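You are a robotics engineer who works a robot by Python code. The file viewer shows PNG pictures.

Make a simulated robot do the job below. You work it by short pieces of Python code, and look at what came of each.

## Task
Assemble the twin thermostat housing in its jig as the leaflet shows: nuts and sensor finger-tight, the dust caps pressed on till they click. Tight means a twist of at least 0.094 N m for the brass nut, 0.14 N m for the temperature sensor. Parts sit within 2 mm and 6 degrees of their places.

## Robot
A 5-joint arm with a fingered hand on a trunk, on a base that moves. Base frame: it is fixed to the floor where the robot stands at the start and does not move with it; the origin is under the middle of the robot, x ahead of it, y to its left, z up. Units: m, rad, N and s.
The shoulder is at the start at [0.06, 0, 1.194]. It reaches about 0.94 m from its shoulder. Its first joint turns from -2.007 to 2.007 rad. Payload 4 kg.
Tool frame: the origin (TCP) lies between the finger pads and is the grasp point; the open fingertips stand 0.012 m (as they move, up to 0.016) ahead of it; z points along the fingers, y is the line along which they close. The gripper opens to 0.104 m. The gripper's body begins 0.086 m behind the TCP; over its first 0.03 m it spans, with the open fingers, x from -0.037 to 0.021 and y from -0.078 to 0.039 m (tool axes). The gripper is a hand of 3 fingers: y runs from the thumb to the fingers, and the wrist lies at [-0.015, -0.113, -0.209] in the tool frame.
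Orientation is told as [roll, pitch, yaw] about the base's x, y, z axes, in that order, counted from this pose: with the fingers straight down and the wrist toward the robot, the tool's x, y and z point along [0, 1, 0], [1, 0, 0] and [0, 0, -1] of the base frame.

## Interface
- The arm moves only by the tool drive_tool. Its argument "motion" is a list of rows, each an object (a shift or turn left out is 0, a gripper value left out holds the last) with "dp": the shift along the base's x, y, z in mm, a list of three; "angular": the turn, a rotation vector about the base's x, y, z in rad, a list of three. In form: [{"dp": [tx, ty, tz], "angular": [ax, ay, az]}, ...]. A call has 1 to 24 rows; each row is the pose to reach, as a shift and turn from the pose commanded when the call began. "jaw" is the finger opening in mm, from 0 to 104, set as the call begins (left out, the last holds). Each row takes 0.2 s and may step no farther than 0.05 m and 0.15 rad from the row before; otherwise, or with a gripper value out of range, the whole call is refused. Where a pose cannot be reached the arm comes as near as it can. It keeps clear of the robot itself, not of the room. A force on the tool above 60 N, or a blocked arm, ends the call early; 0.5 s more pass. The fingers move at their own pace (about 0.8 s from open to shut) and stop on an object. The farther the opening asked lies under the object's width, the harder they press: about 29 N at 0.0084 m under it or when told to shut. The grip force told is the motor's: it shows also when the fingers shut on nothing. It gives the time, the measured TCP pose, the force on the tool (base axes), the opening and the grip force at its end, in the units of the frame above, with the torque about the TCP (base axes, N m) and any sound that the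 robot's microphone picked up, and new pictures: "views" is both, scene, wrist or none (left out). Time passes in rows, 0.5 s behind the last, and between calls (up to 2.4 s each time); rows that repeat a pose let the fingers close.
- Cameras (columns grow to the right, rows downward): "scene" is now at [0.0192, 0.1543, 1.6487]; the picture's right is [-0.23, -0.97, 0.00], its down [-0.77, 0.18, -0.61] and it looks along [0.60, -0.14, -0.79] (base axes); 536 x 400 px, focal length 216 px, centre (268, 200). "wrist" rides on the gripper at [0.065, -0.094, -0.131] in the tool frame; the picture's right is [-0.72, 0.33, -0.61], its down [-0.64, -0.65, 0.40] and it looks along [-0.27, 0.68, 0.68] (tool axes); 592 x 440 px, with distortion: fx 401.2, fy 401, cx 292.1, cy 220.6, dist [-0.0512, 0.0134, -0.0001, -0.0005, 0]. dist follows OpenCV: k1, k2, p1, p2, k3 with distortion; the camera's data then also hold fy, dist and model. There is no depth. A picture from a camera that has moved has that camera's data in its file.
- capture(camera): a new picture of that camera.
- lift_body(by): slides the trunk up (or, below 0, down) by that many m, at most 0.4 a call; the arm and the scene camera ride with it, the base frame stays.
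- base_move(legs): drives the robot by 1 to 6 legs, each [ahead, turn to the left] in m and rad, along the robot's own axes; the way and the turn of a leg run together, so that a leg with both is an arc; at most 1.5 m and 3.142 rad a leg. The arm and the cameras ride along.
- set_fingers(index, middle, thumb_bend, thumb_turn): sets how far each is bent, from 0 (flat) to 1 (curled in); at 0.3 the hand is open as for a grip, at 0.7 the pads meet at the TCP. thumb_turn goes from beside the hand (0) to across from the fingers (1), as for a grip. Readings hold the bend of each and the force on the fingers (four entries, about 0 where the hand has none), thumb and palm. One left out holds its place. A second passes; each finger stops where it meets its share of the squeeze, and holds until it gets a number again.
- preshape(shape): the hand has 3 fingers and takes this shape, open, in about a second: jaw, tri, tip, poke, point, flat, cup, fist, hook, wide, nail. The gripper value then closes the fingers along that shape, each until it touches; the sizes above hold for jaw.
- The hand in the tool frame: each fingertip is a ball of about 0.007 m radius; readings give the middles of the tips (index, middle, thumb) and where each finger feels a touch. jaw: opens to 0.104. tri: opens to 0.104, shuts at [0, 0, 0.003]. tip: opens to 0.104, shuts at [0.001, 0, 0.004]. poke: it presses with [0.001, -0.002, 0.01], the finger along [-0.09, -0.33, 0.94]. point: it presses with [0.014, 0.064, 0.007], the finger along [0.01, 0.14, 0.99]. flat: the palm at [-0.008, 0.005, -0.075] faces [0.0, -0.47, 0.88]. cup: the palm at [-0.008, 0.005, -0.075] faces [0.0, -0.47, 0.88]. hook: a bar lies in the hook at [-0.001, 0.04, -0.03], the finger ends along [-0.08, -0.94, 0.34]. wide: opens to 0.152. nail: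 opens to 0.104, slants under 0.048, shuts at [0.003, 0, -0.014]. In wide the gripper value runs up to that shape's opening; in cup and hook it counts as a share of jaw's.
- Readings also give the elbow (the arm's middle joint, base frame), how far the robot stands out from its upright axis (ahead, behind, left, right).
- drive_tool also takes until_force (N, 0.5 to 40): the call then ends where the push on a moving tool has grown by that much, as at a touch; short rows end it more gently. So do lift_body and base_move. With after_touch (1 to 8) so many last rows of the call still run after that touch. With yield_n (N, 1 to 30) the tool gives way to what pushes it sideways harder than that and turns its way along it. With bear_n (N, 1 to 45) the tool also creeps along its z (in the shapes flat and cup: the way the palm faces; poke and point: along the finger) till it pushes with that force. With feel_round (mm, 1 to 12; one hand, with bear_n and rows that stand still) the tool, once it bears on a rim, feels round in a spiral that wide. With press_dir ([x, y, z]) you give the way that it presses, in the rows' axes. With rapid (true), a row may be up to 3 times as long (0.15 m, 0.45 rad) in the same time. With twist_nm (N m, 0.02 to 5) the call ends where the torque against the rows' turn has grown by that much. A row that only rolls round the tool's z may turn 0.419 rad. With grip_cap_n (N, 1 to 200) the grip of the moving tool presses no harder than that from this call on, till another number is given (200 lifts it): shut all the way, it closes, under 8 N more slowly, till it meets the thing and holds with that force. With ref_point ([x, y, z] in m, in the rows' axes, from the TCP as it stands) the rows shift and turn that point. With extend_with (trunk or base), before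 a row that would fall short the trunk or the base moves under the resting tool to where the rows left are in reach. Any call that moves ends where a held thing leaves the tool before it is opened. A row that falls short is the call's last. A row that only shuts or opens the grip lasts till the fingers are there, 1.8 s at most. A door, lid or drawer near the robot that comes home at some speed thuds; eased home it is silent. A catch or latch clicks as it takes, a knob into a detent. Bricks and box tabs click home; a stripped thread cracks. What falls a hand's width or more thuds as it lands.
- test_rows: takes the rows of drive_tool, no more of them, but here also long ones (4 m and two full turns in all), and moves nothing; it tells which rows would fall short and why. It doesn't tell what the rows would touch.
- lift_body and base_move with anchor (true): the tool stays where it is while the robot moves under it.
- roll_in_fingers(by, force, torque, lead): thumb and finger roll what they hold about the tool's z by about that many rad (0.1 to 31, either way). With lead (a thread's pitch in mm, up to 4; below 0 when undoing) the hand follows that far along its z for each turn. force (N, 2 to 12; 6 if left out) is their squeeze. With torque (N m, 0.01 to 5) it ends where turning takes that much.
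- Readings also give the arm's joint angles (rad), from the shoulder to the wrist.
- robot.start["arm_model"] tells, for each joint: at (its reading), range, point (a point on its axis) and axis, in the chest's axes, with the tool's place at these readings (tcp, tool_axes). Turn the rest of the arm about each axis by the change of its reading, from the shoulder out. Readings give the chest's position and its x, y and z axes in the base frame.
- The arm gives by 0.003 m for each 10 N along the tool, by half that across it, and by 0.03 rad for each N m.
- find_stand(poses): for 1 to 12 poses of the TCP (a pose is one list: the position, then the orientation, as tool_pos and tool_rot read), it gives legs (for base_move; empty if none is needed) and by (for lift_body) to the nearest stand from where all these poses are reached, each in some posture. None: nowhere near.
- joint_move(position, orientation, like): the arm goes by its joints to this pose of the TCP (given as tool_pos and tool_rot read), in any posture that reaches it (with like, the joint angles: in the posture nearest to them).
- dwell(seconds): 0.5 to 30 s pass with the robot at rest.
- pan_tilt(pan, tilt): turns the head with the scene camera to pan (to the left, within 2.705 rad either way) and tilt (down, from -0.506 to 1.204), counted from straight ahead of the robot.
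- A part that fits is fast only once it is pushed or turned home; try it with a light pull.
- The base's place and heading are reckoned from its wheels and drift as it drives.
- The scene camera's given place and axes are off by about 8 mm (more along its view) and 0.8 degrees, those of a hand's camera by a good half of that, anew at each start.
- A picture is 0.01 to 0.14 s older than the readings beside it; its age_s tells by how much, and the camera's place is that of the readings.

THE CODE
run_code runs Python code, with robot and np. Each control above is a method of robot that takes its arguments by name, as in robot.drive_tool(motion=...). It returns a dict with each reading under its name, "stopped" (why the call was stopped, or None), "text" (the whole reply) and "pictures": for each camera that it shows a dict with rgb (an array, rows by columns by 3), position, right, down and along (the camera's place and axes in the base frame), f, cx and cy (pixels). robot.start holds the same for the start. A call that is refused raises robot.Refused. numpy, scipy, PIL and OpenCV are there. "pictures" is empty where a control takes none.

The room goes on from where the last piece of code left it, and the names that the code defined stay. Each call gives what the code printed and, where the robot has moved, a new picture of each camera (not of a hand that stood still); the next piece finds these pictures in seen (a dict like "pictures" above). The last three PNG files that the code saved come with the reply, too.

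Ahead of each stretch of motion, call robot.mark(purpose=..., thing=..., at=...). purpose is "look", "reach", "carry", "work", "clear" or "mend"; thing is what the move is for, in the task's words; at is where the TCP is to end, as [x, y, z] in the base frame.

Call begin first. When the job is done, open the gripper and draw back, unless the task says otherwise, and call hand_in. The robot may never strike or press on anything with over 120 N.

Request:
begin()

```text
The code runs in /workdir/runs/start0.
clock: 0.0
tool_pos: [0.1788, 0.3661, 1.204]
tool_rot: [0.007, 0.0, 1.206]
contact_force: [0.5, 0.3, -0.2]
ft_torque: [0.0, -0.02, -0.02]
finger_gap: 0.1038
grasp_force: 0.0
shape: jaw
bend: [0.3, 0.3, 0.3, 0.97]
finger forces: [0.1, 0.0, 0.0, 0.0, 0.0, 0.0]
fingertips: [[0.0061, 0.0579, 0.0033], [-0.0108, 0.059, 0.0043], [0.0, -0.0597, 0.0017]]
joint angles: [-1.216, -0.304, 0.0, 2.314, 0.0, 0.485, 0.014]
elbow: [0.0386, -0.0616, 1.5326]
trunk travel left (down, up): [-0.707, 0.283]
robot x, y, heading: [-0.0056, -0.0031, 0.003]
stands out: [0.286, 0.286, 0.437, 0.326]
chest position: [-0.0009, -0.0002, 1.1932]
chest axes: [[1.0, 0.0, 0.0], [0.0, 1.0, -0.0001], [0.0, 0.0001, 1.0]]
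head pan, tilt: [-0.232, 0.909]
at 0 s; pictures: scene, wrist
```

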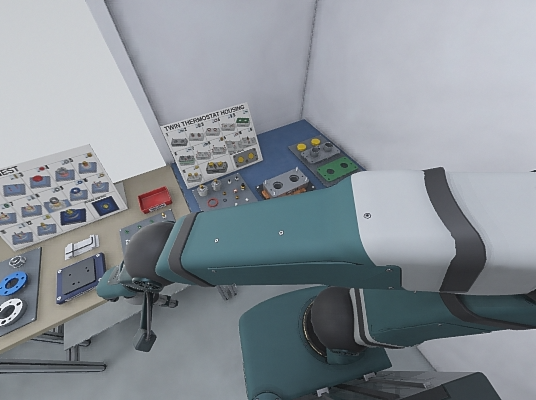

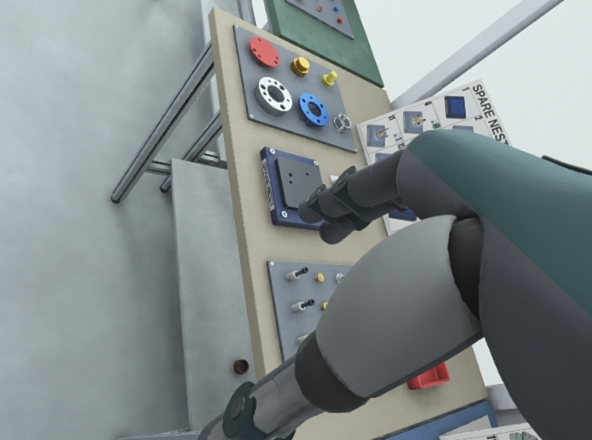

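```python
from PIL import Image
import cv2, json
print(robot.start.keys())
for k,v in robot.start.items():
    if k not in('pictures','text'): print(k, v)
p=robot.start['pictures']
for c in p:
    print(c,{k:v for k,v in p[c].items() if k!='rgb'})
im=Image.fromarray(p['scene']['rgb'])
im.crop((150,90,380,230)).resize((1380,840),Image.LANCZOS).save('a.png')
print([m for m in dir(robot) if not m.startswith('_')])
```

```text
dict_keys(['stopped', 'text', 'clock', 'tool_pos', 'tool_rot', 'contact_force', 'ft_torque', 'finger_gap', 'grasp_force', 'shape', 'bend', 'finger forces', 'fingertips', 'joint angles', 'elbow', 'trunk travel left (down, up)', 'robot x, y, heading', 'stands out', 'chest position', 'chest axes', 'head pan, tilt', 'pictures', 'arm_model'])
stopped None
clock 0.0
tool_pos [0.1788, 0.3661, 1.204]
tool_rot [0.007, 0.0, 1.206]
contact_force [0.5, 0.3, -0.2]
ft_torque [0.0, -0.02, -0.02]
finger_gap 0.1038
grasp_force 0.0
shape jaw
bend [0.3, 0.3, 0.3, 0.97]
finger forces [0.1, 0.0, 0.0, 0.0, 0.0, 0.0]
fingertips [[0.0061, 0.0579, 0.0033], [-0.0108, 0.059, 0.0043], [0.0, -0.0597, 0.0017]]
joint angles [-1.216, -0.304, 0.0, 2.314, 0.0, 0.485, 0.014]
elbow [0.0386, -0.0616, 1.5326]
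trunk travel left (down, up) [-0.707, 0.283]
robot x, y, heading [-0.0056, -0.0031, 0.003]
stands out [0.286, 0.286, 0.437, 0.326]
chest position [-0.0009, -0.0002, 1.1932]
chest axes [[1.0, 0.0, 0.0], [0.0, 1.0, -0.0001], [0.0, 0.0001, 1.0]]
head pan, tilt [-0.232, 0.909]
arm_model {'at': [-1.21632, -0.30299, 0.0, 2.31396, 0.0, 0.48503, 0.01344], 'range': [[-1.95477, 1.95477], [-0.31416, 2.70526], [0.0, 0.0], [0.03491, 2.56563], [0.0, 0.0], [-2.00713, 2.00713], [-3.00197, 3.00197]], 'point': [[0.06, -0.0001, -0.0999], [0.06, -0.0001, 0.0001], [0.0495, -0.0286, 0.0972], [0.0373, -0.0617, 0.3351], [0.0784, 0.0495, 0.3206], [0.1541, 0.2541, 0.2179], [0.1688, 0.2936, 0.1619]], 'axis': [[0.0, 0.0001, -1.0], [-0.9378, 0.3471, 0.0001], [0.0, 0.0, 0.0], [-0.9378, 0.3471, 0.0001], [0.0, 0.0, 0.0], [-0.9378, 0.3471, 0.0001], [0.2088, 0.5644, -0.7986]], 'slides': [False, False, False, False, False, False, False], 'tcp': [0.179, 0.3661, 0.0088], 'tool_axes': [[-0.934, 0.3571, 0.0081], [0.3571, 0.9341, -0.0001], [-0.0076, 0.0029, -1.0]]}
scene {'position': array([0.0192, 0.1543, 1.6487]), 'right': array([-2.306e-01, -9.731e-01,  1.000e-04]), 'down': array([-0.7674,  0.1818, -0.6149]), 'along': array([ 0.5983, -0.1419, -0.7886]), 'f': 216.5, 'cx': 268.0, 'cy': 200.0, 'age_s': 0.104}
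wrist {'position': array([0.0861, 0.3018, 1.334 ]), 'right': array([0.7922, 0.0466, 0.6084]), 'down': array([ 0.3631, -0.8372, -0.4088]), 'along': array([ 0.4904,  0.5448, -0.6803]), 'f': 401.2, 'cx': 292.1, 'cy': 220.6, 'fy': 401.0, 'dist': array([-0.0512,  0.0134, -0.0001, -0.0005,  0.    ]), 'model': 'radial', 'age_s': 0.122}
['Refused', 'start']
at 0 s; pictures: a.png
```

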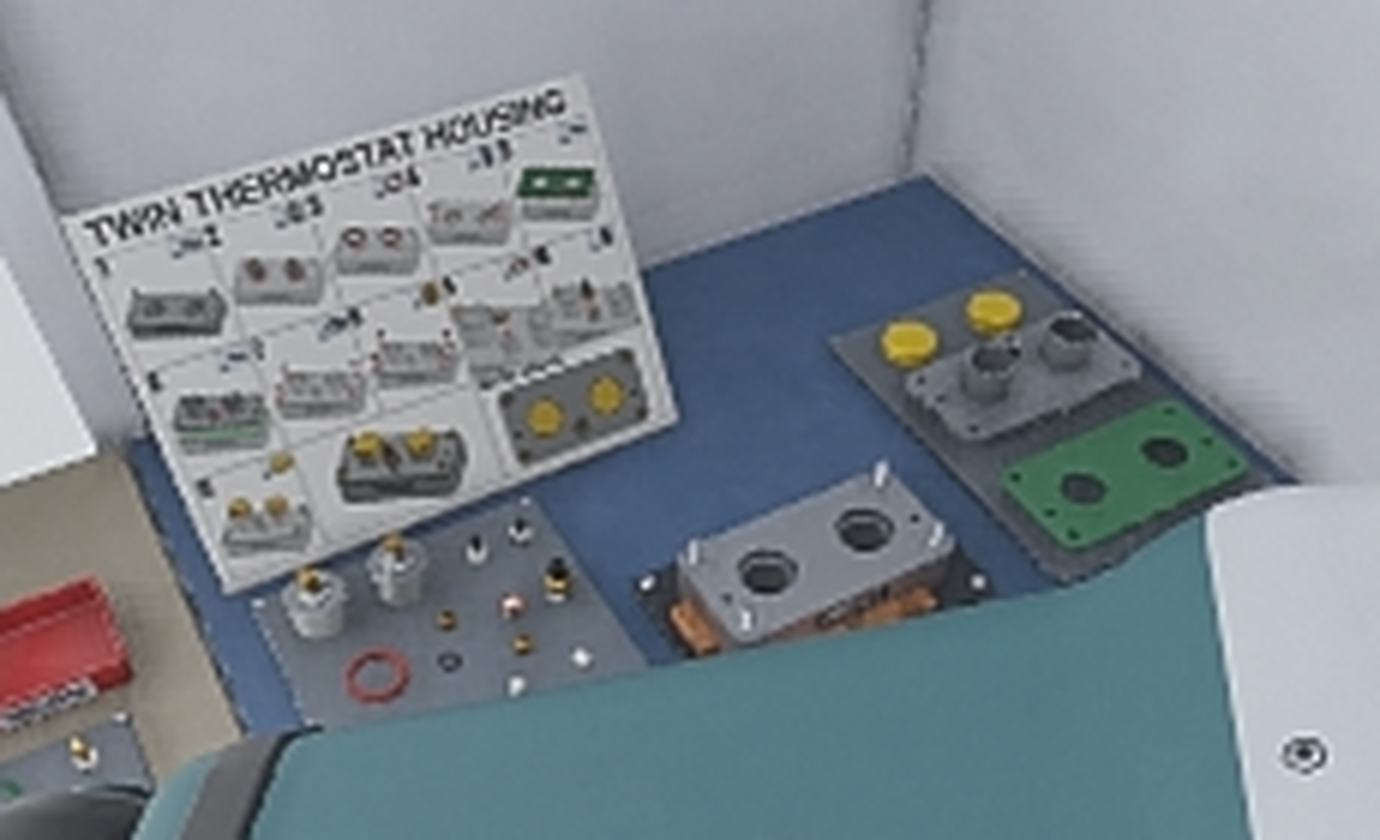

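```python
from scipy.spatial.transform import Rotation as Rot
np.set_printoptions(precision=4, suppress=True, linewidth=160)
def ray(c,u,v):
    if 'dist' in c:
        K=np.array([[c['f'],0,c['cx']],[0,c['fy'],c['cy']],[0,0,1]])
        x,y=cv2.undistortPoints(np.array([[[u,v]]],float),K,np.array(c['dist'],float))[0,0]
    else:
        x,y=(u-c['cx'])/c['f'],(v-c['cy'])/c['f']
    d=np.array(c['along'])+x*np.array(c['right'])+y*np.array(c['down'])
    return np.array(c['position']),d/np.linalg.norm(d)
def onz(c,u,v,z):
    o,d=ray(c,u,v); return o+d*(z-o[2])/d[2]
def proj(c,P):
    P=np.atleast_2d(np.array(P,float))-np.array(c['position'])
    X=P@np.array(c['right']);Y=P@np.array(c['down']);Z=P@np.array(c['along'])
    x,y=X/Z,Y/Z
    if 'dist' in c:
        k1,k2,p1,p2,k3=c['dist'];r2=x*x+y*y;s=1+k1*r2+k2*r2*r2+k3*r2**3
        x,y=x*s+2*p1*x*y+p2*(r2+2*x*x),y*s+p1*(r2+2*y*y)+2*p2*x*y
    return np.stack([c['cx']+c['f']*x,c['cy']+c.get('fy',c['f'])*y],1)
def tri(obs):
    A=np.zeros((3,3));b=np.zeros(3);rs=[]
    for c,u,v in obs:
        o,d=ray(c,u,v);M=np.eye(3)-np.outer(d,d);A+=M;b+=M@o;rs.append((o,M))
    P=np.linalg.solve(A,b)
    return P,[round(float(np.linalg.norm(M@(P-o))),4) for o,M in rs]
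def zoom(c,box,s,name,grid=None):
    rgb=c['rgb'] if isinstance(c,dict) else c
    x0,y0,x1,y1=box
    im=Image.fromarray(np.clip(rgb,0,255).astype(np.uint8)).crop(box).resize((int((x1-x0)*s),int((y1-y0)*s)),Image.BICUBIC)
    a=np.array(im)
    if grid:
        for x in range((x0//grid+1)*grid,x1,grid):
            X=int((x-x0+.5)*s);cv2.line(a,(X,0),(X,8),(255,255,0),1);cv2.putText(a,str(x),(X-12,20),0,0.4,(255,255,0),1)
        for y in range((y0//grid+1)*grid,y1,grid):
            Y=int((y-y0+.5)*s);cv2.line(a,(0,Y),(8,Y),(255,255,0),1);cv2.putText(a,str(y),(10,Y+4),0,0.4,(255,255,0),1)
    Image.fromarray(a).save(name)
S0=robot.start['pictures']['scene'];W0=robot.start['pictures']['wrist']
zoom(S0,(0,170,200,370),5,'a.png',20)
zoom(W0,(200,0,420,240),4,'b.png',20)
```

```text
at 0 s; pictures: a.png, b.png
```

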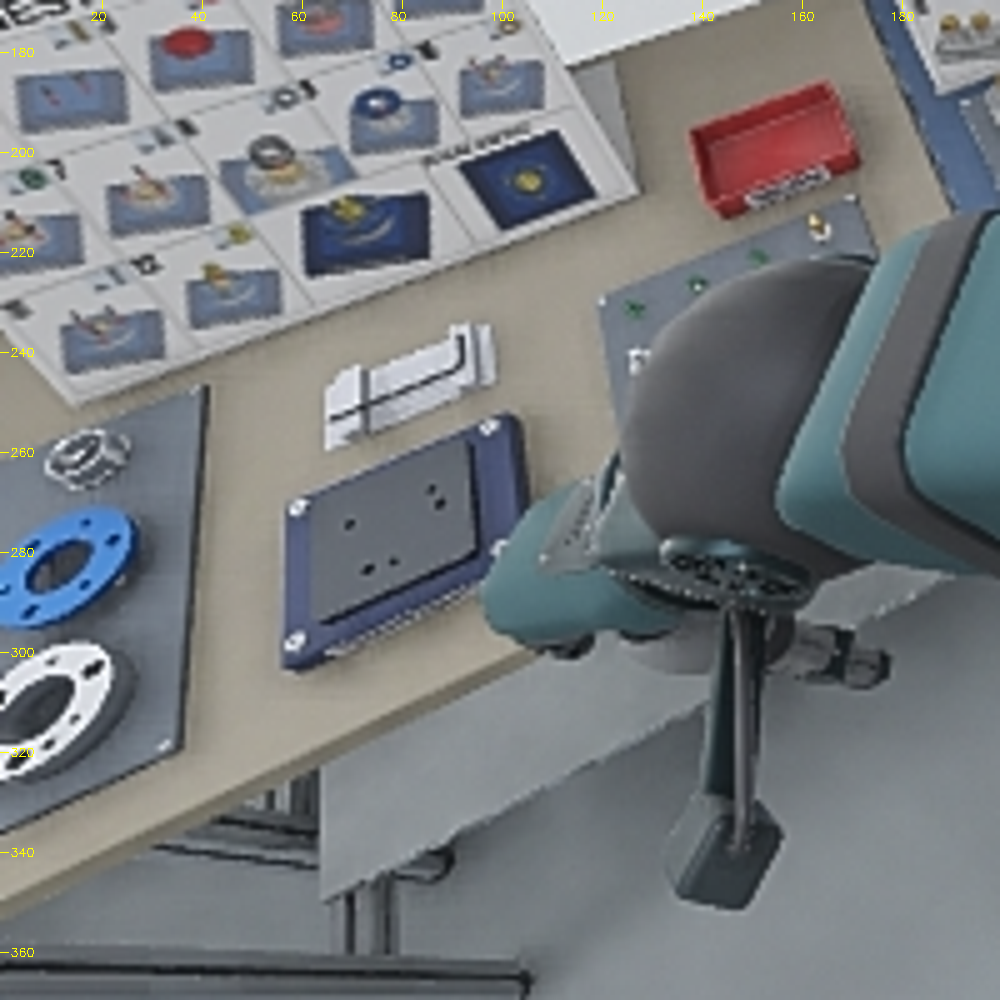

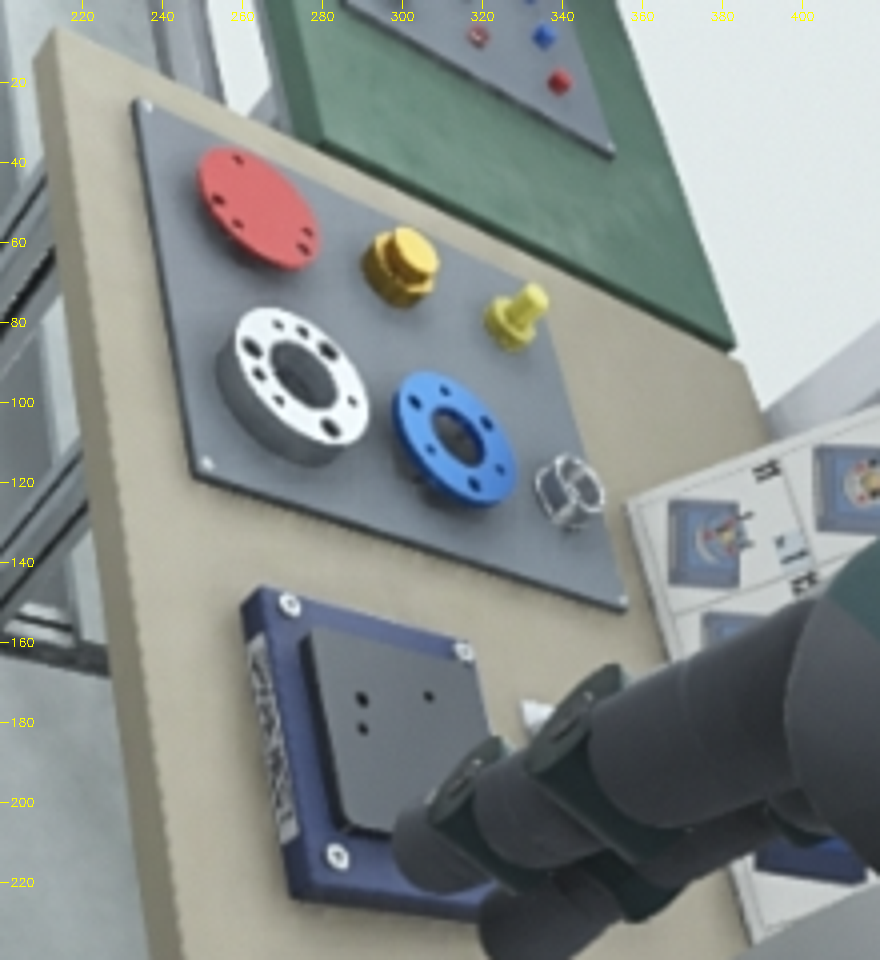

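```python
pairs=[((165/5,745/5+170),(207/4+200,463/4)),((205/5,388/5+170),(622/4+200,602/4)),((295/5,640/5+170),(290/4+200,604/4)),((297/5,508/5+170),(464/4+200,652/4))]
for a,b in pairs:
    print(tri([(S0,a[0]-.5,a[1]-.5),(W0,b[0]-.5,b[1]-.5)]))
for z in (0.75,0.8,0.85):
  print(z)
  for n,(u,v) in dict(jig=(815,560),gasket=(1125,475),cover=(1020,390),cap1=(910,345),cap2=(995,310),th1=(315,610),ring=(378,675),leafL=(228,592),leafR=(678,420),corner=(925,178),trayR=(655,665)).items():
    print(n,onz(S0,150+u/6-.5,90+v/6-.5,z))
```

```text
(array([0.3153, 0.8566, 0.8711]), [0.0004, 0.0004])
(array([0.586 , 0.9329, 0.8703]), [0.0026, 0.0026])
(array([0.362 , 0.7911, 0.8796]), [0.0009, 0.0009])
(array([0.4591, 0.8174, 0.8828]), [0.0, 0.0])
0.75
jig [ 0.7975 -0.1302  0.75  ]
gasket [ 0.8361 -0.4602  0.75  ]
cover [ 0.9797 -0.4067  0.75  ]
cap1 [ 1.0768 -0.3182  0.75  ]
cap2 [ 1.113 -0.43   0.75 ]
th1 [0.843  0.3277 0.75  ]
ring [0.755  0.2779 0.75  ]
leafL [0.8833 0.4042 0.75  ]
leafR [ 1.0168 -0.0474  0.75  ]
corner [ 1.3806 -0.4407  0.75  ]
trayR [0.7102 0.0409 0.75  ]
0.8
jig [ 0.7542 -0.1144  0.8   ]
gasket [ 0.7906 -0.426   0.8   ]
cover [ 0.9263 -0.3755  0.8   ]
cap1 [ 1.0179 -0.2919  0.8   ]
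cap2 [ 1.0522 -0.3975  0.8   ]
th1 [0.7972 0.3181 0.8   ]
ring [0.7141 0.271  0.8   ]
leafL [0.8353 0.3903 0.8   ]
leafR [ 0.9613 -0.0362  0.8   ]
corner [ 1.3049 -0.4076  0.8   ]
trayR [0.6717 0.0472 0.8   ]
0.85
jig [ 0.7109 -0.0986  0.85  ]
gasket [ 0.7452 -0.3918  0.85  ]
cover [ 0.8729 -0.3443  0.85  ]
cap1 [ 0.9591 -0.2656  0.85  ]
cap2 [ 0.9913 -0.365   0.85  ]
th1 [0.7513 0.3084 0.85  ]
ring [0.6731 0.2641 0.85  ]
leafL [0.7872 0.3764 0.85  ]
leafR [ 0.9058 -0.025   0.85  ]
corner [ 1.2291 -0.3745  0.85  ]
trayR [0.6333 0.0535 0.85  ]
at 0 s; pictures: none, as the robot has not moved
```

```python
from scipy.optimize import least_squares
AM=robot.start['arm_model']
R0=np.array([[0,1,0],[1,0,0],[0,0,-1.]]).T  # columns: tool x,y,z
def rpy2R(r): return Rot.from_euler('xyz',r).as_matrix()@R0
def R2rpy(R): return Rot.from_matrix(R@R0.T).as_euler('xyz')
print(rpy2R(robot.start['tool_rot']), np.array(AM['tool_axes']))
JI=[0,1,3,5,6]
def fk(q5,full=False):
    R=np.eye(3);t=np.zeros(3);pts=[]
    for i,qq in zip(JI,q5):
        a=np.array(AM['axis'][i]);a=a/np.linalg.norm(a);p=np.array(AM['point'][i])
        pts.append(R@p+t)
        Ri=Rot.from_rotvec(a*(qq-AM['at'][i])).as_matrix()
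        t=R@(p-Ri@p)+t;R=R@Ri
    P=R@np.array(AM['tcp'])+t;RR=R@Rt0
    return (P,RR,pts) if full else (P,RR)
Rt0=Rot.from_matrix(np.array(AM['tool_axes']).T).as_matrix()
print(Rt0)
print(fk([0,0.5,1.5,0.5,0.0],True))
# leaflet
px=[(228,592),(678,420),(580,75),(62,218)]
px=[(150+u/6-.5,90+v/6-.5) for u,v in px]
def leaf(p):
    x,y,yaw,tilt,w,h=p
    e=np.array([np.sin(yaw),-np.cos(yaw),0]);f=np.array([np.cos(yaw)*np.cos(tilt),np.sin(yaw)*np.cos(tilt),np.sin(tilt)])
    o=np.array([x,y,0.87]);return np.array([o,o+w*e,o+w*e+h*f,o+h*f])
r=least_squares(lambda p:(proj(S0,leaf(p))-px).ravel(),[.77,.37,.28,.8,.4,.28]);print(r.x,r.fun);LF=leaf(r.x);print(LF)
```

```text
[[-0.9342  0.3568 -0.0065]
 [ 0.3568  0.9342  0.0025]
 [ 0.007   0.     -1.    ]] [[-0.934   0.3571  0.0081]
 [ 0.3571  0.9341 -0.0001]
 [-0.0076  0.0029 -1.    ]]
[[-0.934   0.3571 -0.0076]
 [ 0.3571  0.9341  0.0028]
 [ 0.0081 -0.0001 -1.    ]]
(array([ 0.7061,  0.0149, -0.0432]), array([[-0.    ,  1.    , -0.0041],
       [ 1.    ,  0.    ,  0.0001],
       [ 0.0001, -0.0041, -1.    ]]), [array([ 0.06  , -0.0001, -0.0999]), array([ 0.06  , -0.0001,  0.0001]), array([ 0.2554, -0.0002,  0.28  ]), array([ 0.5934, -0.0001,  0.1665]), array([ 0.6353, -0.0002,  0.1103])])
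[0.7688 0.3708 0.2828 1.0091 0.4075 0.291 ] [ 0.0075 -0.1396  0.0492  0.1306 -0.0332 -0.1198 -0.0166  0.1262]
[[ 0.7688  0.3708  0.87  ]
 [ 0.8825 -0.0205  0.87  ]
 [ 1.0313  0.0228  1.1162]
 [ 0.9176  0.4141  1.1162]]
at 0 s; pictures: none, as the robot has not moved
```

```python
print([onz(S0,u,v,0.865) for u,v in [(1,349),(100,300)]])
CAMP=np.array([0.065,-0.094,-0.131])
Rs=rpy2R(robot.start['tool_rot'])
CAM_T=dict(p=Rs.T@(W0['position']-np.array(robot.start['tool_pos'])),R=Rs.T@np.array([W0['right'],W0['down'],W0['along']]).T)
print(CAM_T)
def wcam(P,R):
    c={k:W0[k] for k in('f','fy','cx','cy','dist')}
    M=R@CAM_T['R'];c.update(position=P+R@CAM_T['p'],right=M[:,0],down=M[:,1],along=M[:,2]);return c
mask=np.zeros((440,592),np.uint8)
cv2.fillPoly(mask,[np.array([(297,212),(345,168),(405,150),(425,128),(470,128),(592,165),(592,440),(550,440),(480,345),(350,412),(300,415),(280,440),(195,440),(235,385),(295,345),(340,280),(400,225),(385,215),(335,245)])],1)
dist=cv2.distanceTransform(1-mask,cv2.DIST_L2,5)-cv2.distanceTransform(mask,cv2.DIST_L2,5)
chest=np.array(robot.start['chest position'])
g=np.array([LF[0]+a*(LF[1]-LF[0])+b*(LF[3]-LF[0]) for a in np.linspace(0.02,.98,9) for b in np.linspace(0.02,0.86,6)])
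nrm=np.cross(LF[1]-LF[0],LF[3]-LF[0]);nrm/=np.linalg.norm(nrm);print(nrm)
def score(q):
    P,R=fk(q);P=P+chest;c=wcam(P,R)
    if ((g-c['position'])@c['along']).min()<.1 or P[2]<1.03 or (P-LF[0])@nrm<0.1: return -1e3
    uv=proj(c,g);ok=(uv[:,0]>5)&(uv[:,0]<587)&(uv[:,1]>5)&(uv[:,1]<435)
    ok[ok]=dist[uv[ok,1].astype(int),uv[ok,0].astype(int)]>3
    return ok.mean()**3*np.sqrt(cv2.contourArea(proj(c,LF).astype(np.float32)))
from scipy.optimize import differential_evolution
r=differential_evolution(lambda q:-score(q),[(-1,.6),(-.3,1.3),(.3,2.5),(-1.5,1.5),(-1.2,1.2)],seed=1,maxiter=80,popsize=20,tol=1e-4,polish=False)
P,R=fk(r.x);P=P+chest;print(r.x,r.fun,P,R2rpy(R),proj(wcam(P,R),LF))
```

```text
[array([0.2485, 0.9195, 0.865 ]), array([0.3281, 0.6637, 0.865 ])]
{'p': array([ 0.0646, -0.0931, -0.1296]), 'R': array([[-0.7192, -0.6407, -0.2685],
       [ 0.3262, -0.6526,  0.6839],
       [-0.6134,  0.4043,  0.6784]])}
[-0.8127 -0.2361  0.5326]
[-0.2442  0.4549  1.5817  0.168  -0.9277] -326.7445842095944 [0.7296 0.147  1.1897] [-0.7011 -0.0297  0.9379] [[  5.0441  -4.8916]
 [  6.4084 424.1967]
 [292.2408 408.1364]
 [315.5601  37.0835]]
at 0 s; pictures: none, as the robot has not moved
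```

```python
def opt(a0,a1,b0,b1,bounds,seed=1):
    g=np.array([LF[0]+a*(LF[1]-LF[0])+b*(LF[3]-LF[0]) for a in np.linspace(a0,a1,8) for b in np.linspace(b0,b1,7)])
    cor=g[[0,6,55,49]]
    def score(q):
        P,R=fk(q);P=P+chest;c=wcam(P,R)
        if ((g-c['position'])@c['along']).min()<.1 or P[2]<1.0 or (P-LF[0])@nrm<0.09: return -1e3
        uv=proj(c,g);ok=(uv[:,0]>5)&(uv[:,0]<587)&(uv[:,1]>5)&(uv[:,1]<435)
        ok[ok]=dist[uv[ok,1].astype(int),uv[ok,0].astype(int)]>3
        return ok.mean()**6*np.sqrt(cv2.contourArea(proj(c,cor).astype(np.float32)))
    r=differential_evolution(lambda q:-score(q),bounds,seed=seed,maxiter=60,popsize=15,tol=1e-4,polish=False)
    P,R=fk(r.x);P=P+chest;print(r.x,r.fun,P,R2rpy(R),(P-LF[0])@nrm,proj(wcam(P,R),cor).round(),wcam(P,R)['position']);return r.x,P,R
B=[(-1,.6),(-.3,1.3),(.3,2.5),(-1.5,1.5),(-1.2,1.2)]
L1=opt(0,.6,0,.86,B);L2=opt(.4,1,0,.86,B)
```

```text
[-0.3067  0.6207  1.8682 -0.5658 -0.9179] -293.65125282517903 [0.7151 0.1877 1.0761] [-0.8782 -0.2505  1.0207] 0.19661806015629632 [[ 22.  19.]
 [318.  88.]
 [302. 329.]
 [  6. 358.]] [0.5436 0.1775 1.085 ]
[-0.1252  0.6636  1.8619 -0.6514 -1.012 ] -293.9059962752509 [0.7455 0.064  1.0695] [-0.9798 -0.2263  0.8935] 0.1976000145467097 [[ 17.   7.]
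 [328.  85.]
 [290. 321.]
 [  9. 351.]] [0.5742 0.08   1.0667]
at 0 s; pictures: none, as the robot has not moved
```

```python
def show(r,keys=('clock','stopped','tool_pos','tool_rot','contact_force','ft_torque','finger_gap','grasp_force','joint angles')):
    print({k:r.get(k) for k in keys})
def cap(cam,n=4):
    ps=[robot.capture(camera=cam)['pictures'][cam] for i in range(n)]
    c=dict(ps[-1]);c['rgb']=np.mean([p['rgb'].astype(float) for p in ps],0);return c
robot.mark(purpose='look',thing='the leaflet',at=L1[1].tolist())
r=robot.joint_move(position=L1[1].tolist(),orientation=R2rpy(L1[2]).tolist());print(r['text'])
V1=cap('wrist');S1=cap('scene')
zoom(V1,(0,0,400,440),3,'a.png')
```

```text
clock: 2.4
tool_pos: [0.7151, 0.1894, 1.0774]
tool_rot: [-0.876, -0.25, 1.018]
contact_force: [0.8, -0.1, 0.1]
ft_torque: [0.0, -0.03, 0.02]
finger_gap: 0.1036
grasp_force: 0.1
shape: jaw
bend: [0.3, 0.3, 0.3, 0.97]
finger forces: [0.1, 0.0, 0.0, 0.1, 0.0, 0.0]
fingertips: [[0.0061, 0.0579, 0.0033], [-0.0108, 0.059, 0.0043], [0.0, -0.0597, 0.0017]]
joint angles: [-0.307, 0.621, 0.0, 1.869, 0.0, -0.565, -0.916]
elbow: [0.2758, 0.07, 1.4454]
trunk travel left (down, up): [-0.707, 0.283]
robot x, y, heading: [-0.0056, -0.0031, 0.003]
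stands out: [0.765, 0.286, 0.326, 0.326]
chest position: [-0.0008, 0.0, 1.1932]
chest axes: [[1.0, 0.0, -0.0001], [0.0, 1.0, -0.0002], [0.0001, 0.0002, 1.0]]
head pan, tilt: [-0.232, 0.909]
at 2 s; pictures: scene, wrist, a.png
```

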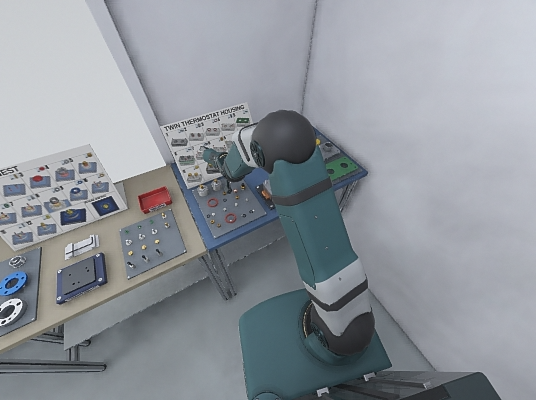

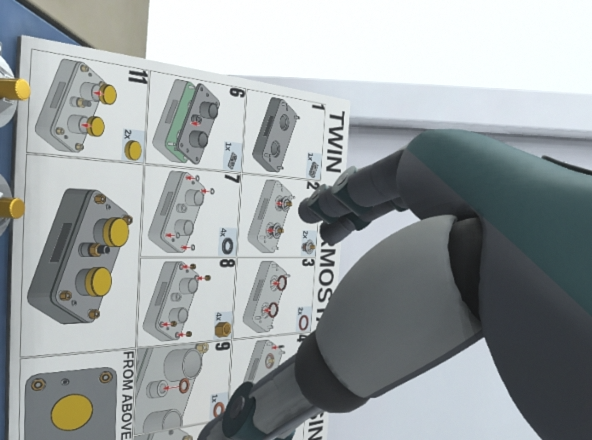

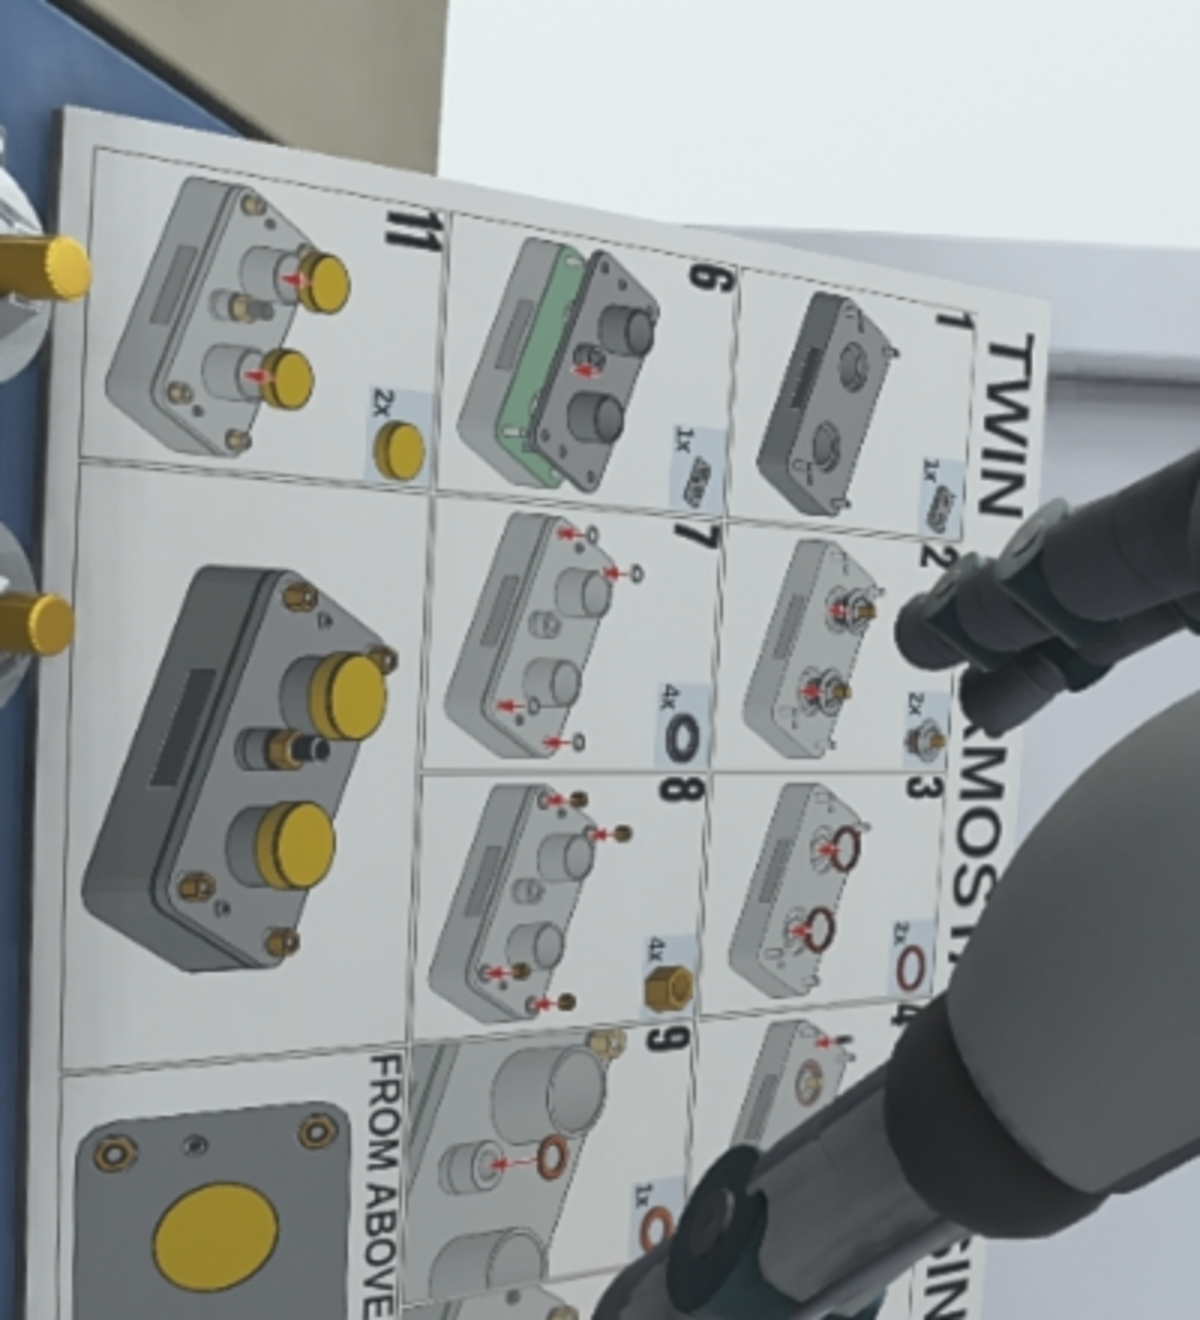

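```python
q2=L2[0].copy();q2[0]=-0.08
P,R=fk(q2);P=P+chest
robot.mark(purpose='look',thing='the leaflet',at=P.tolist())
r=robot.joint_move(position=P.tolist(),orientation=R2rpy(R).tolist());show(r)
V2=cap('wrist');S2=cap('scene')
def rect(c,O,ex,ey,w,h,s,name=None):
    a,b=np.meshgrid(np.arange(int(w*s))/s,np.arange(int(h*s))/s)
    P=np.array(O)+a[...,None]*np.array(ex)+b[...,None]*np.array(ey)
    uv=proj(c,P.reshape(-1,3)).reshape(a.shape+(2,)).astype(np.float32)
    im=np.clip(cv2.remap(c['rgb'].astype(np.float32),uv[...,0],uv[...,1],cv2.INTER_CUBIC),0,255).astype(np.uint8)
    if name: Image.fromarray(im).save(name)
    return im
ex=(LF[1]-LF[0]);ex/=np.linalg.norm(ex);ey=LF[0]-LF[3];ey/=np.linalg.norm(ey)
rect(V2,LF[3]+ex*.15+ey*.02,ex,ey,.28,.29,4500,'a.png');rect(V1,LF[3]-ex*.02+ey*.02,ex,ey,.28,.29,4500,'b.png')
zoom(S1,(180,150,300,260),10,'c.png',10)
```

```text
{'clock': 3.4, 'stopped': None, 'tool_pos': [0.7469, 0.0347, 1.0697], 'tool_rot': [-0.978, -0.23, 0.85], 'contact_force': [0.2, 0.5, 0.6], 'ft_torque': [0.03, 0.01, 0.02], 'finger_gap': 0.1036, 'grasp_force': 0.0, 'joint angles': [-0.082, 0.665, 0.0, 1.866, 0.0, -0.658, -1.007]}
at 3 s; pictures: scene, wrist, a.png, b.png, c.png
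```

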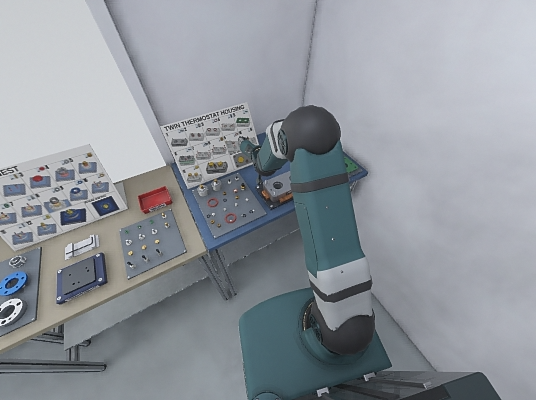

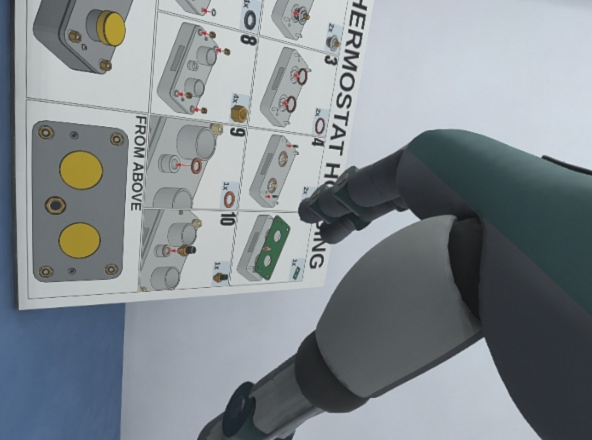

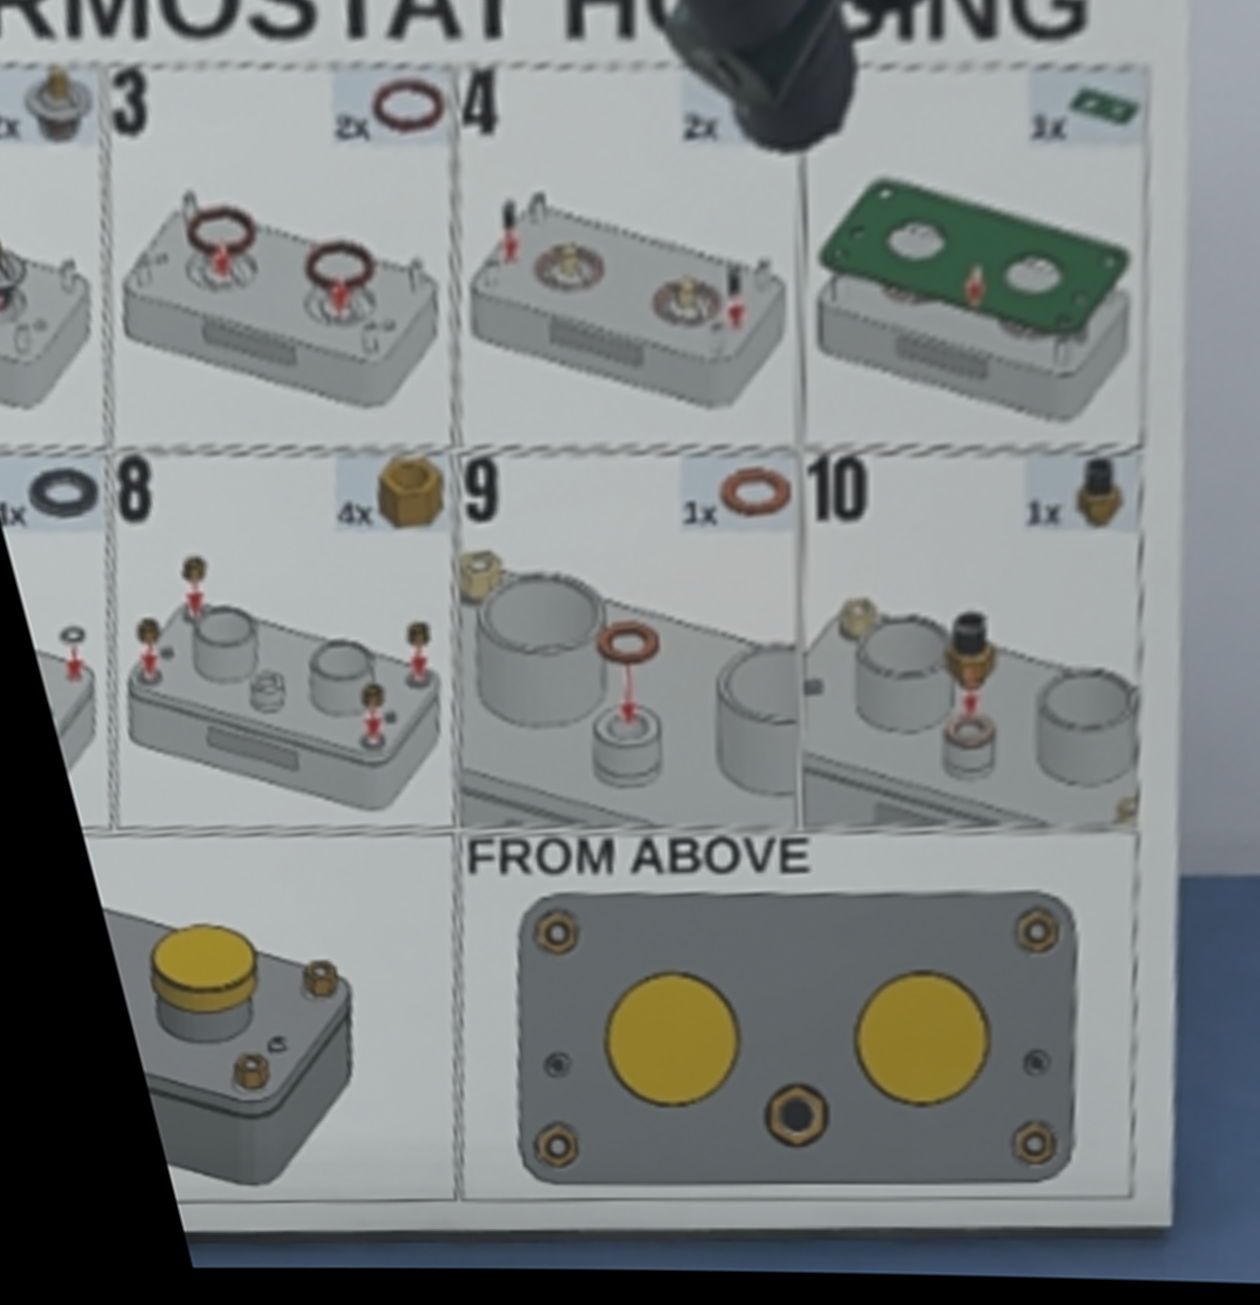

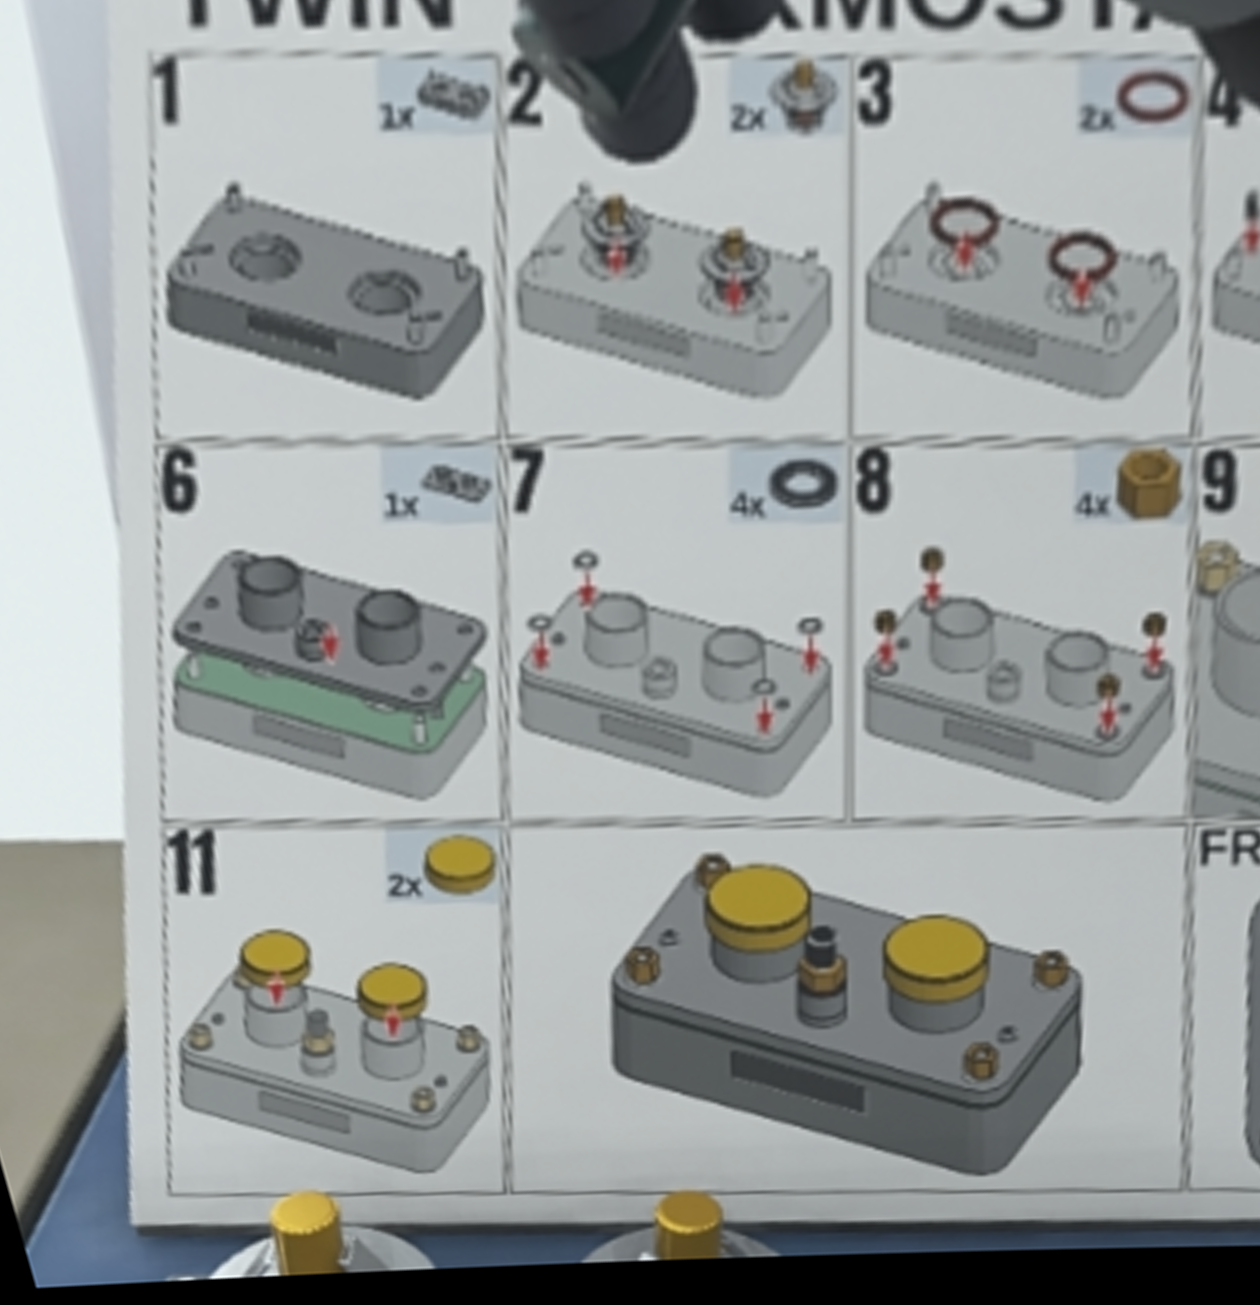

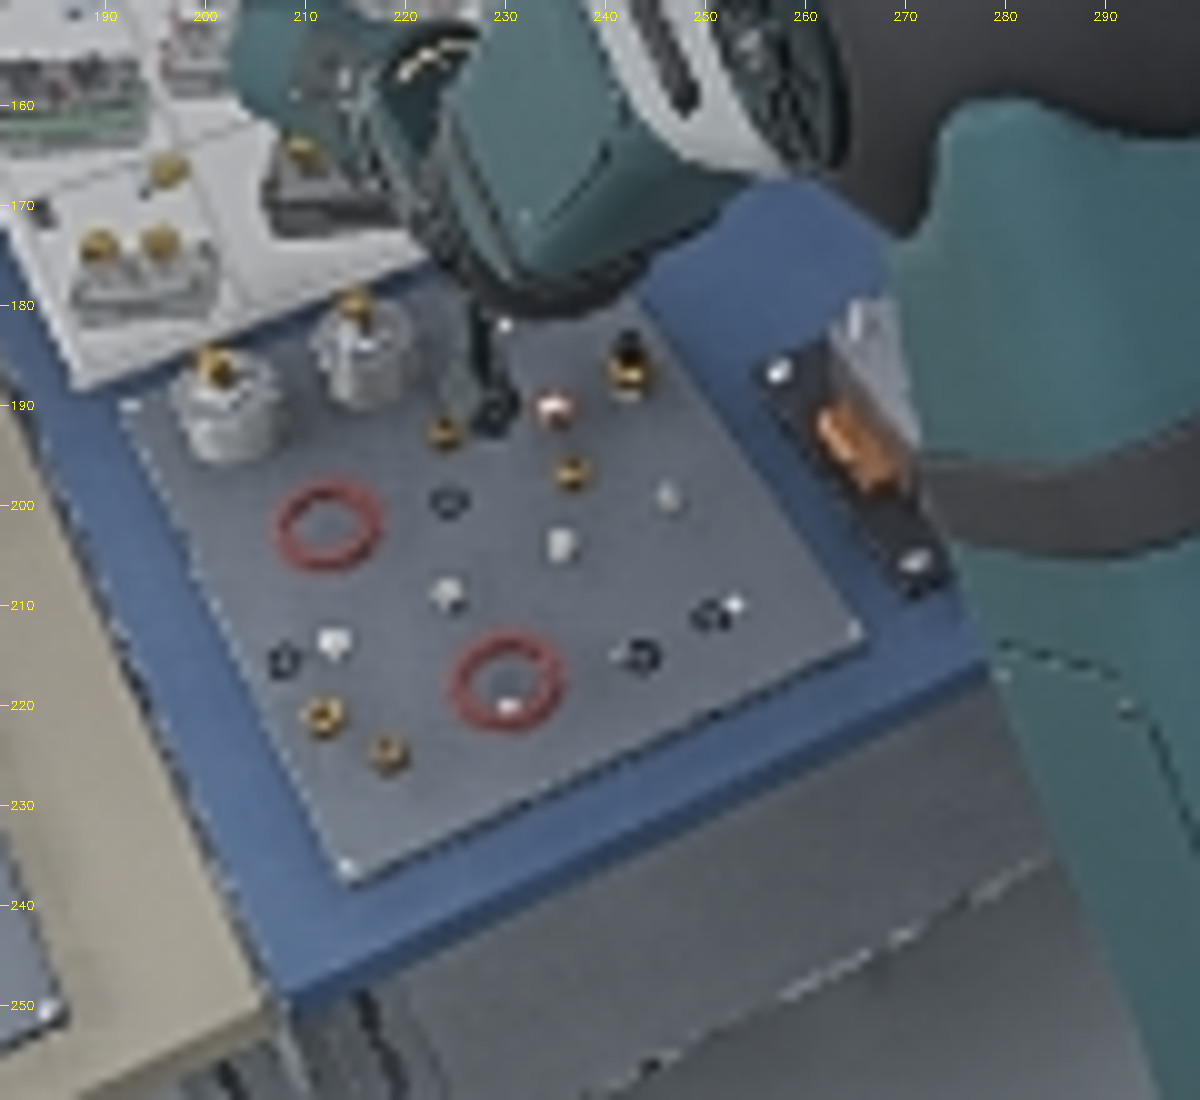

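```python
ST={'r':r}
def upd(r):
    if 'tool_pos' in r: ST['r']=r
    return r
def pose():
    r=ST['r'];return np.array(r['tool_pos']),rpy2R(r['tool_rot'])
def chestT():
    r=ST['r'];return np.array(r['chest position']),Rot.from_matrix(np.array(r['chest axes']).T).as_matrix()
def q5(): return np.array(ST['r']['joint angles'])[JI]
def fkw(q):
    c,Rc=chestT();P,R=fk(q);return c+Rc@P,Rc@R
def ik(P,zdir=(0,0,-1),q0=None):
    zdir=np.array(zdir,float);zdir/=np.linalg.norm(zdir)
    if q0 is None:
        c,Rc=chestT();l=Rc.T@(np.array(P)-c);q0=[-np.arctan2(l[1],l[0]-.06),.6,1.6,.3,0]
    def f(q):
        p,R=fkw(q);return np.r_[p-P,0.3*(R[:,2]-zdir)]
    s=least_squares(f,q0,bounds=([-1.95,-.314,.035,-2,-3],[1.95,2.7,2.565,2,3]),xtol=1e-10)
    return s.x,fkw(s.x)[1],np.abs(s.fun).max()
P,R=fkw(q5());print(P-pose()[0],Rot.from_matrix(R@pose()[1].T).as_rotvec())
for n,(u,v) in dict(fl=(208.5,248.5),fr=(278,216),trayFL=(214,236),trayFR=(265,212.5),trayBL=(192.5,190),trayBR=(230+7,173),jigFL=(271,205.5),jigBL=(257,186.5)).items():
    print(n,onz(S1,u,v,0.865))
zoom(S2,(230,130,380,240),8,'a.png',10)
def vis(P,name):
    q,R,e=ik(P);c=wcam(np.array(P),R);print(q,e)
    img=np.dstack([mask*90]*3).astype(np.uint8).copy()
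    for poly,col in(([onz(S1,u,v,.87) for u,v in[(214,236),(265,212.5),(237,173),(192.5,190)]],(0,255,0)),([onz(S0,150+u/6,90+v/6,.91) for u,v in[(680,560),(890,475),(950,550),(750,645)]],(255,0,0))):
        poly=np.array(poly);pts=np.concatenate([np.linspace(poly[i],poly[(i+1)%4],10) for i in range(4)])
        cv2.polylines(img,[proj(c,pts).astype(np.int32)],True,col,1)
    cv2.putText(img,str(P),(10,20),0,.5,(255,255,255));return img
ims=[vis(P,'') for P in([.66,-.14,1.03],[.66,-.08,1.03],[.6,.02,1.03],[.56,.1,1.03],[.55,.15,1.05],[.62,.2,1.0])]
Image.fromarray(np.vstack([np.hstack(ims[:3]),np.hstack(ims[3:])])).save('b.png')
```

```text
[-0.0002  0.     -0.0018] [ 0.0007  0.0005 -0.0015]
fl [0.4336 0.2949 0.865 ]
fr [ 0.5182 -0.0086  0.865 ]
trayFL [0.484  0.2696 0.865 ]
trayFR [0.5492 0.0422 0.865 ]
trayBL [0.7555 0.3492 0.865 ]
trayBR [0.8196 0.1265 0.865 ]
jigFL [0.5802 0.0074 0.865 ]
jigBL [0.7065 0.0459 0.865 ]
[0.2534 0.588  1.7376 0.1703 0.0004] 7.475720777289604e-12
code9:30: RuntimeWarning: invalid value encountered in cast
  cv2.polylines(img,[proj(c,pts).astype(np.int32)],True,col,1)
[0.1573 0.563  1.7817 0.1511 0.0004] 1.537539983120353e-10
[-0.0091  0.4188  2.0296  0.0473  0.0003] 6.202955134215175e-11
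[-0.1676  0.3533  2.1377  0.0048  0.0003] 1.6632539900918175e-08
[-0.2672  0.3148  2.1192  0.0618  0.0003] 1.8778265881424553e-09
[-0.3172  0.5965  1.8322  0.067   0.0003] 8.406217775048429e-09
at 3 s; pictures: a.png, b.png
```

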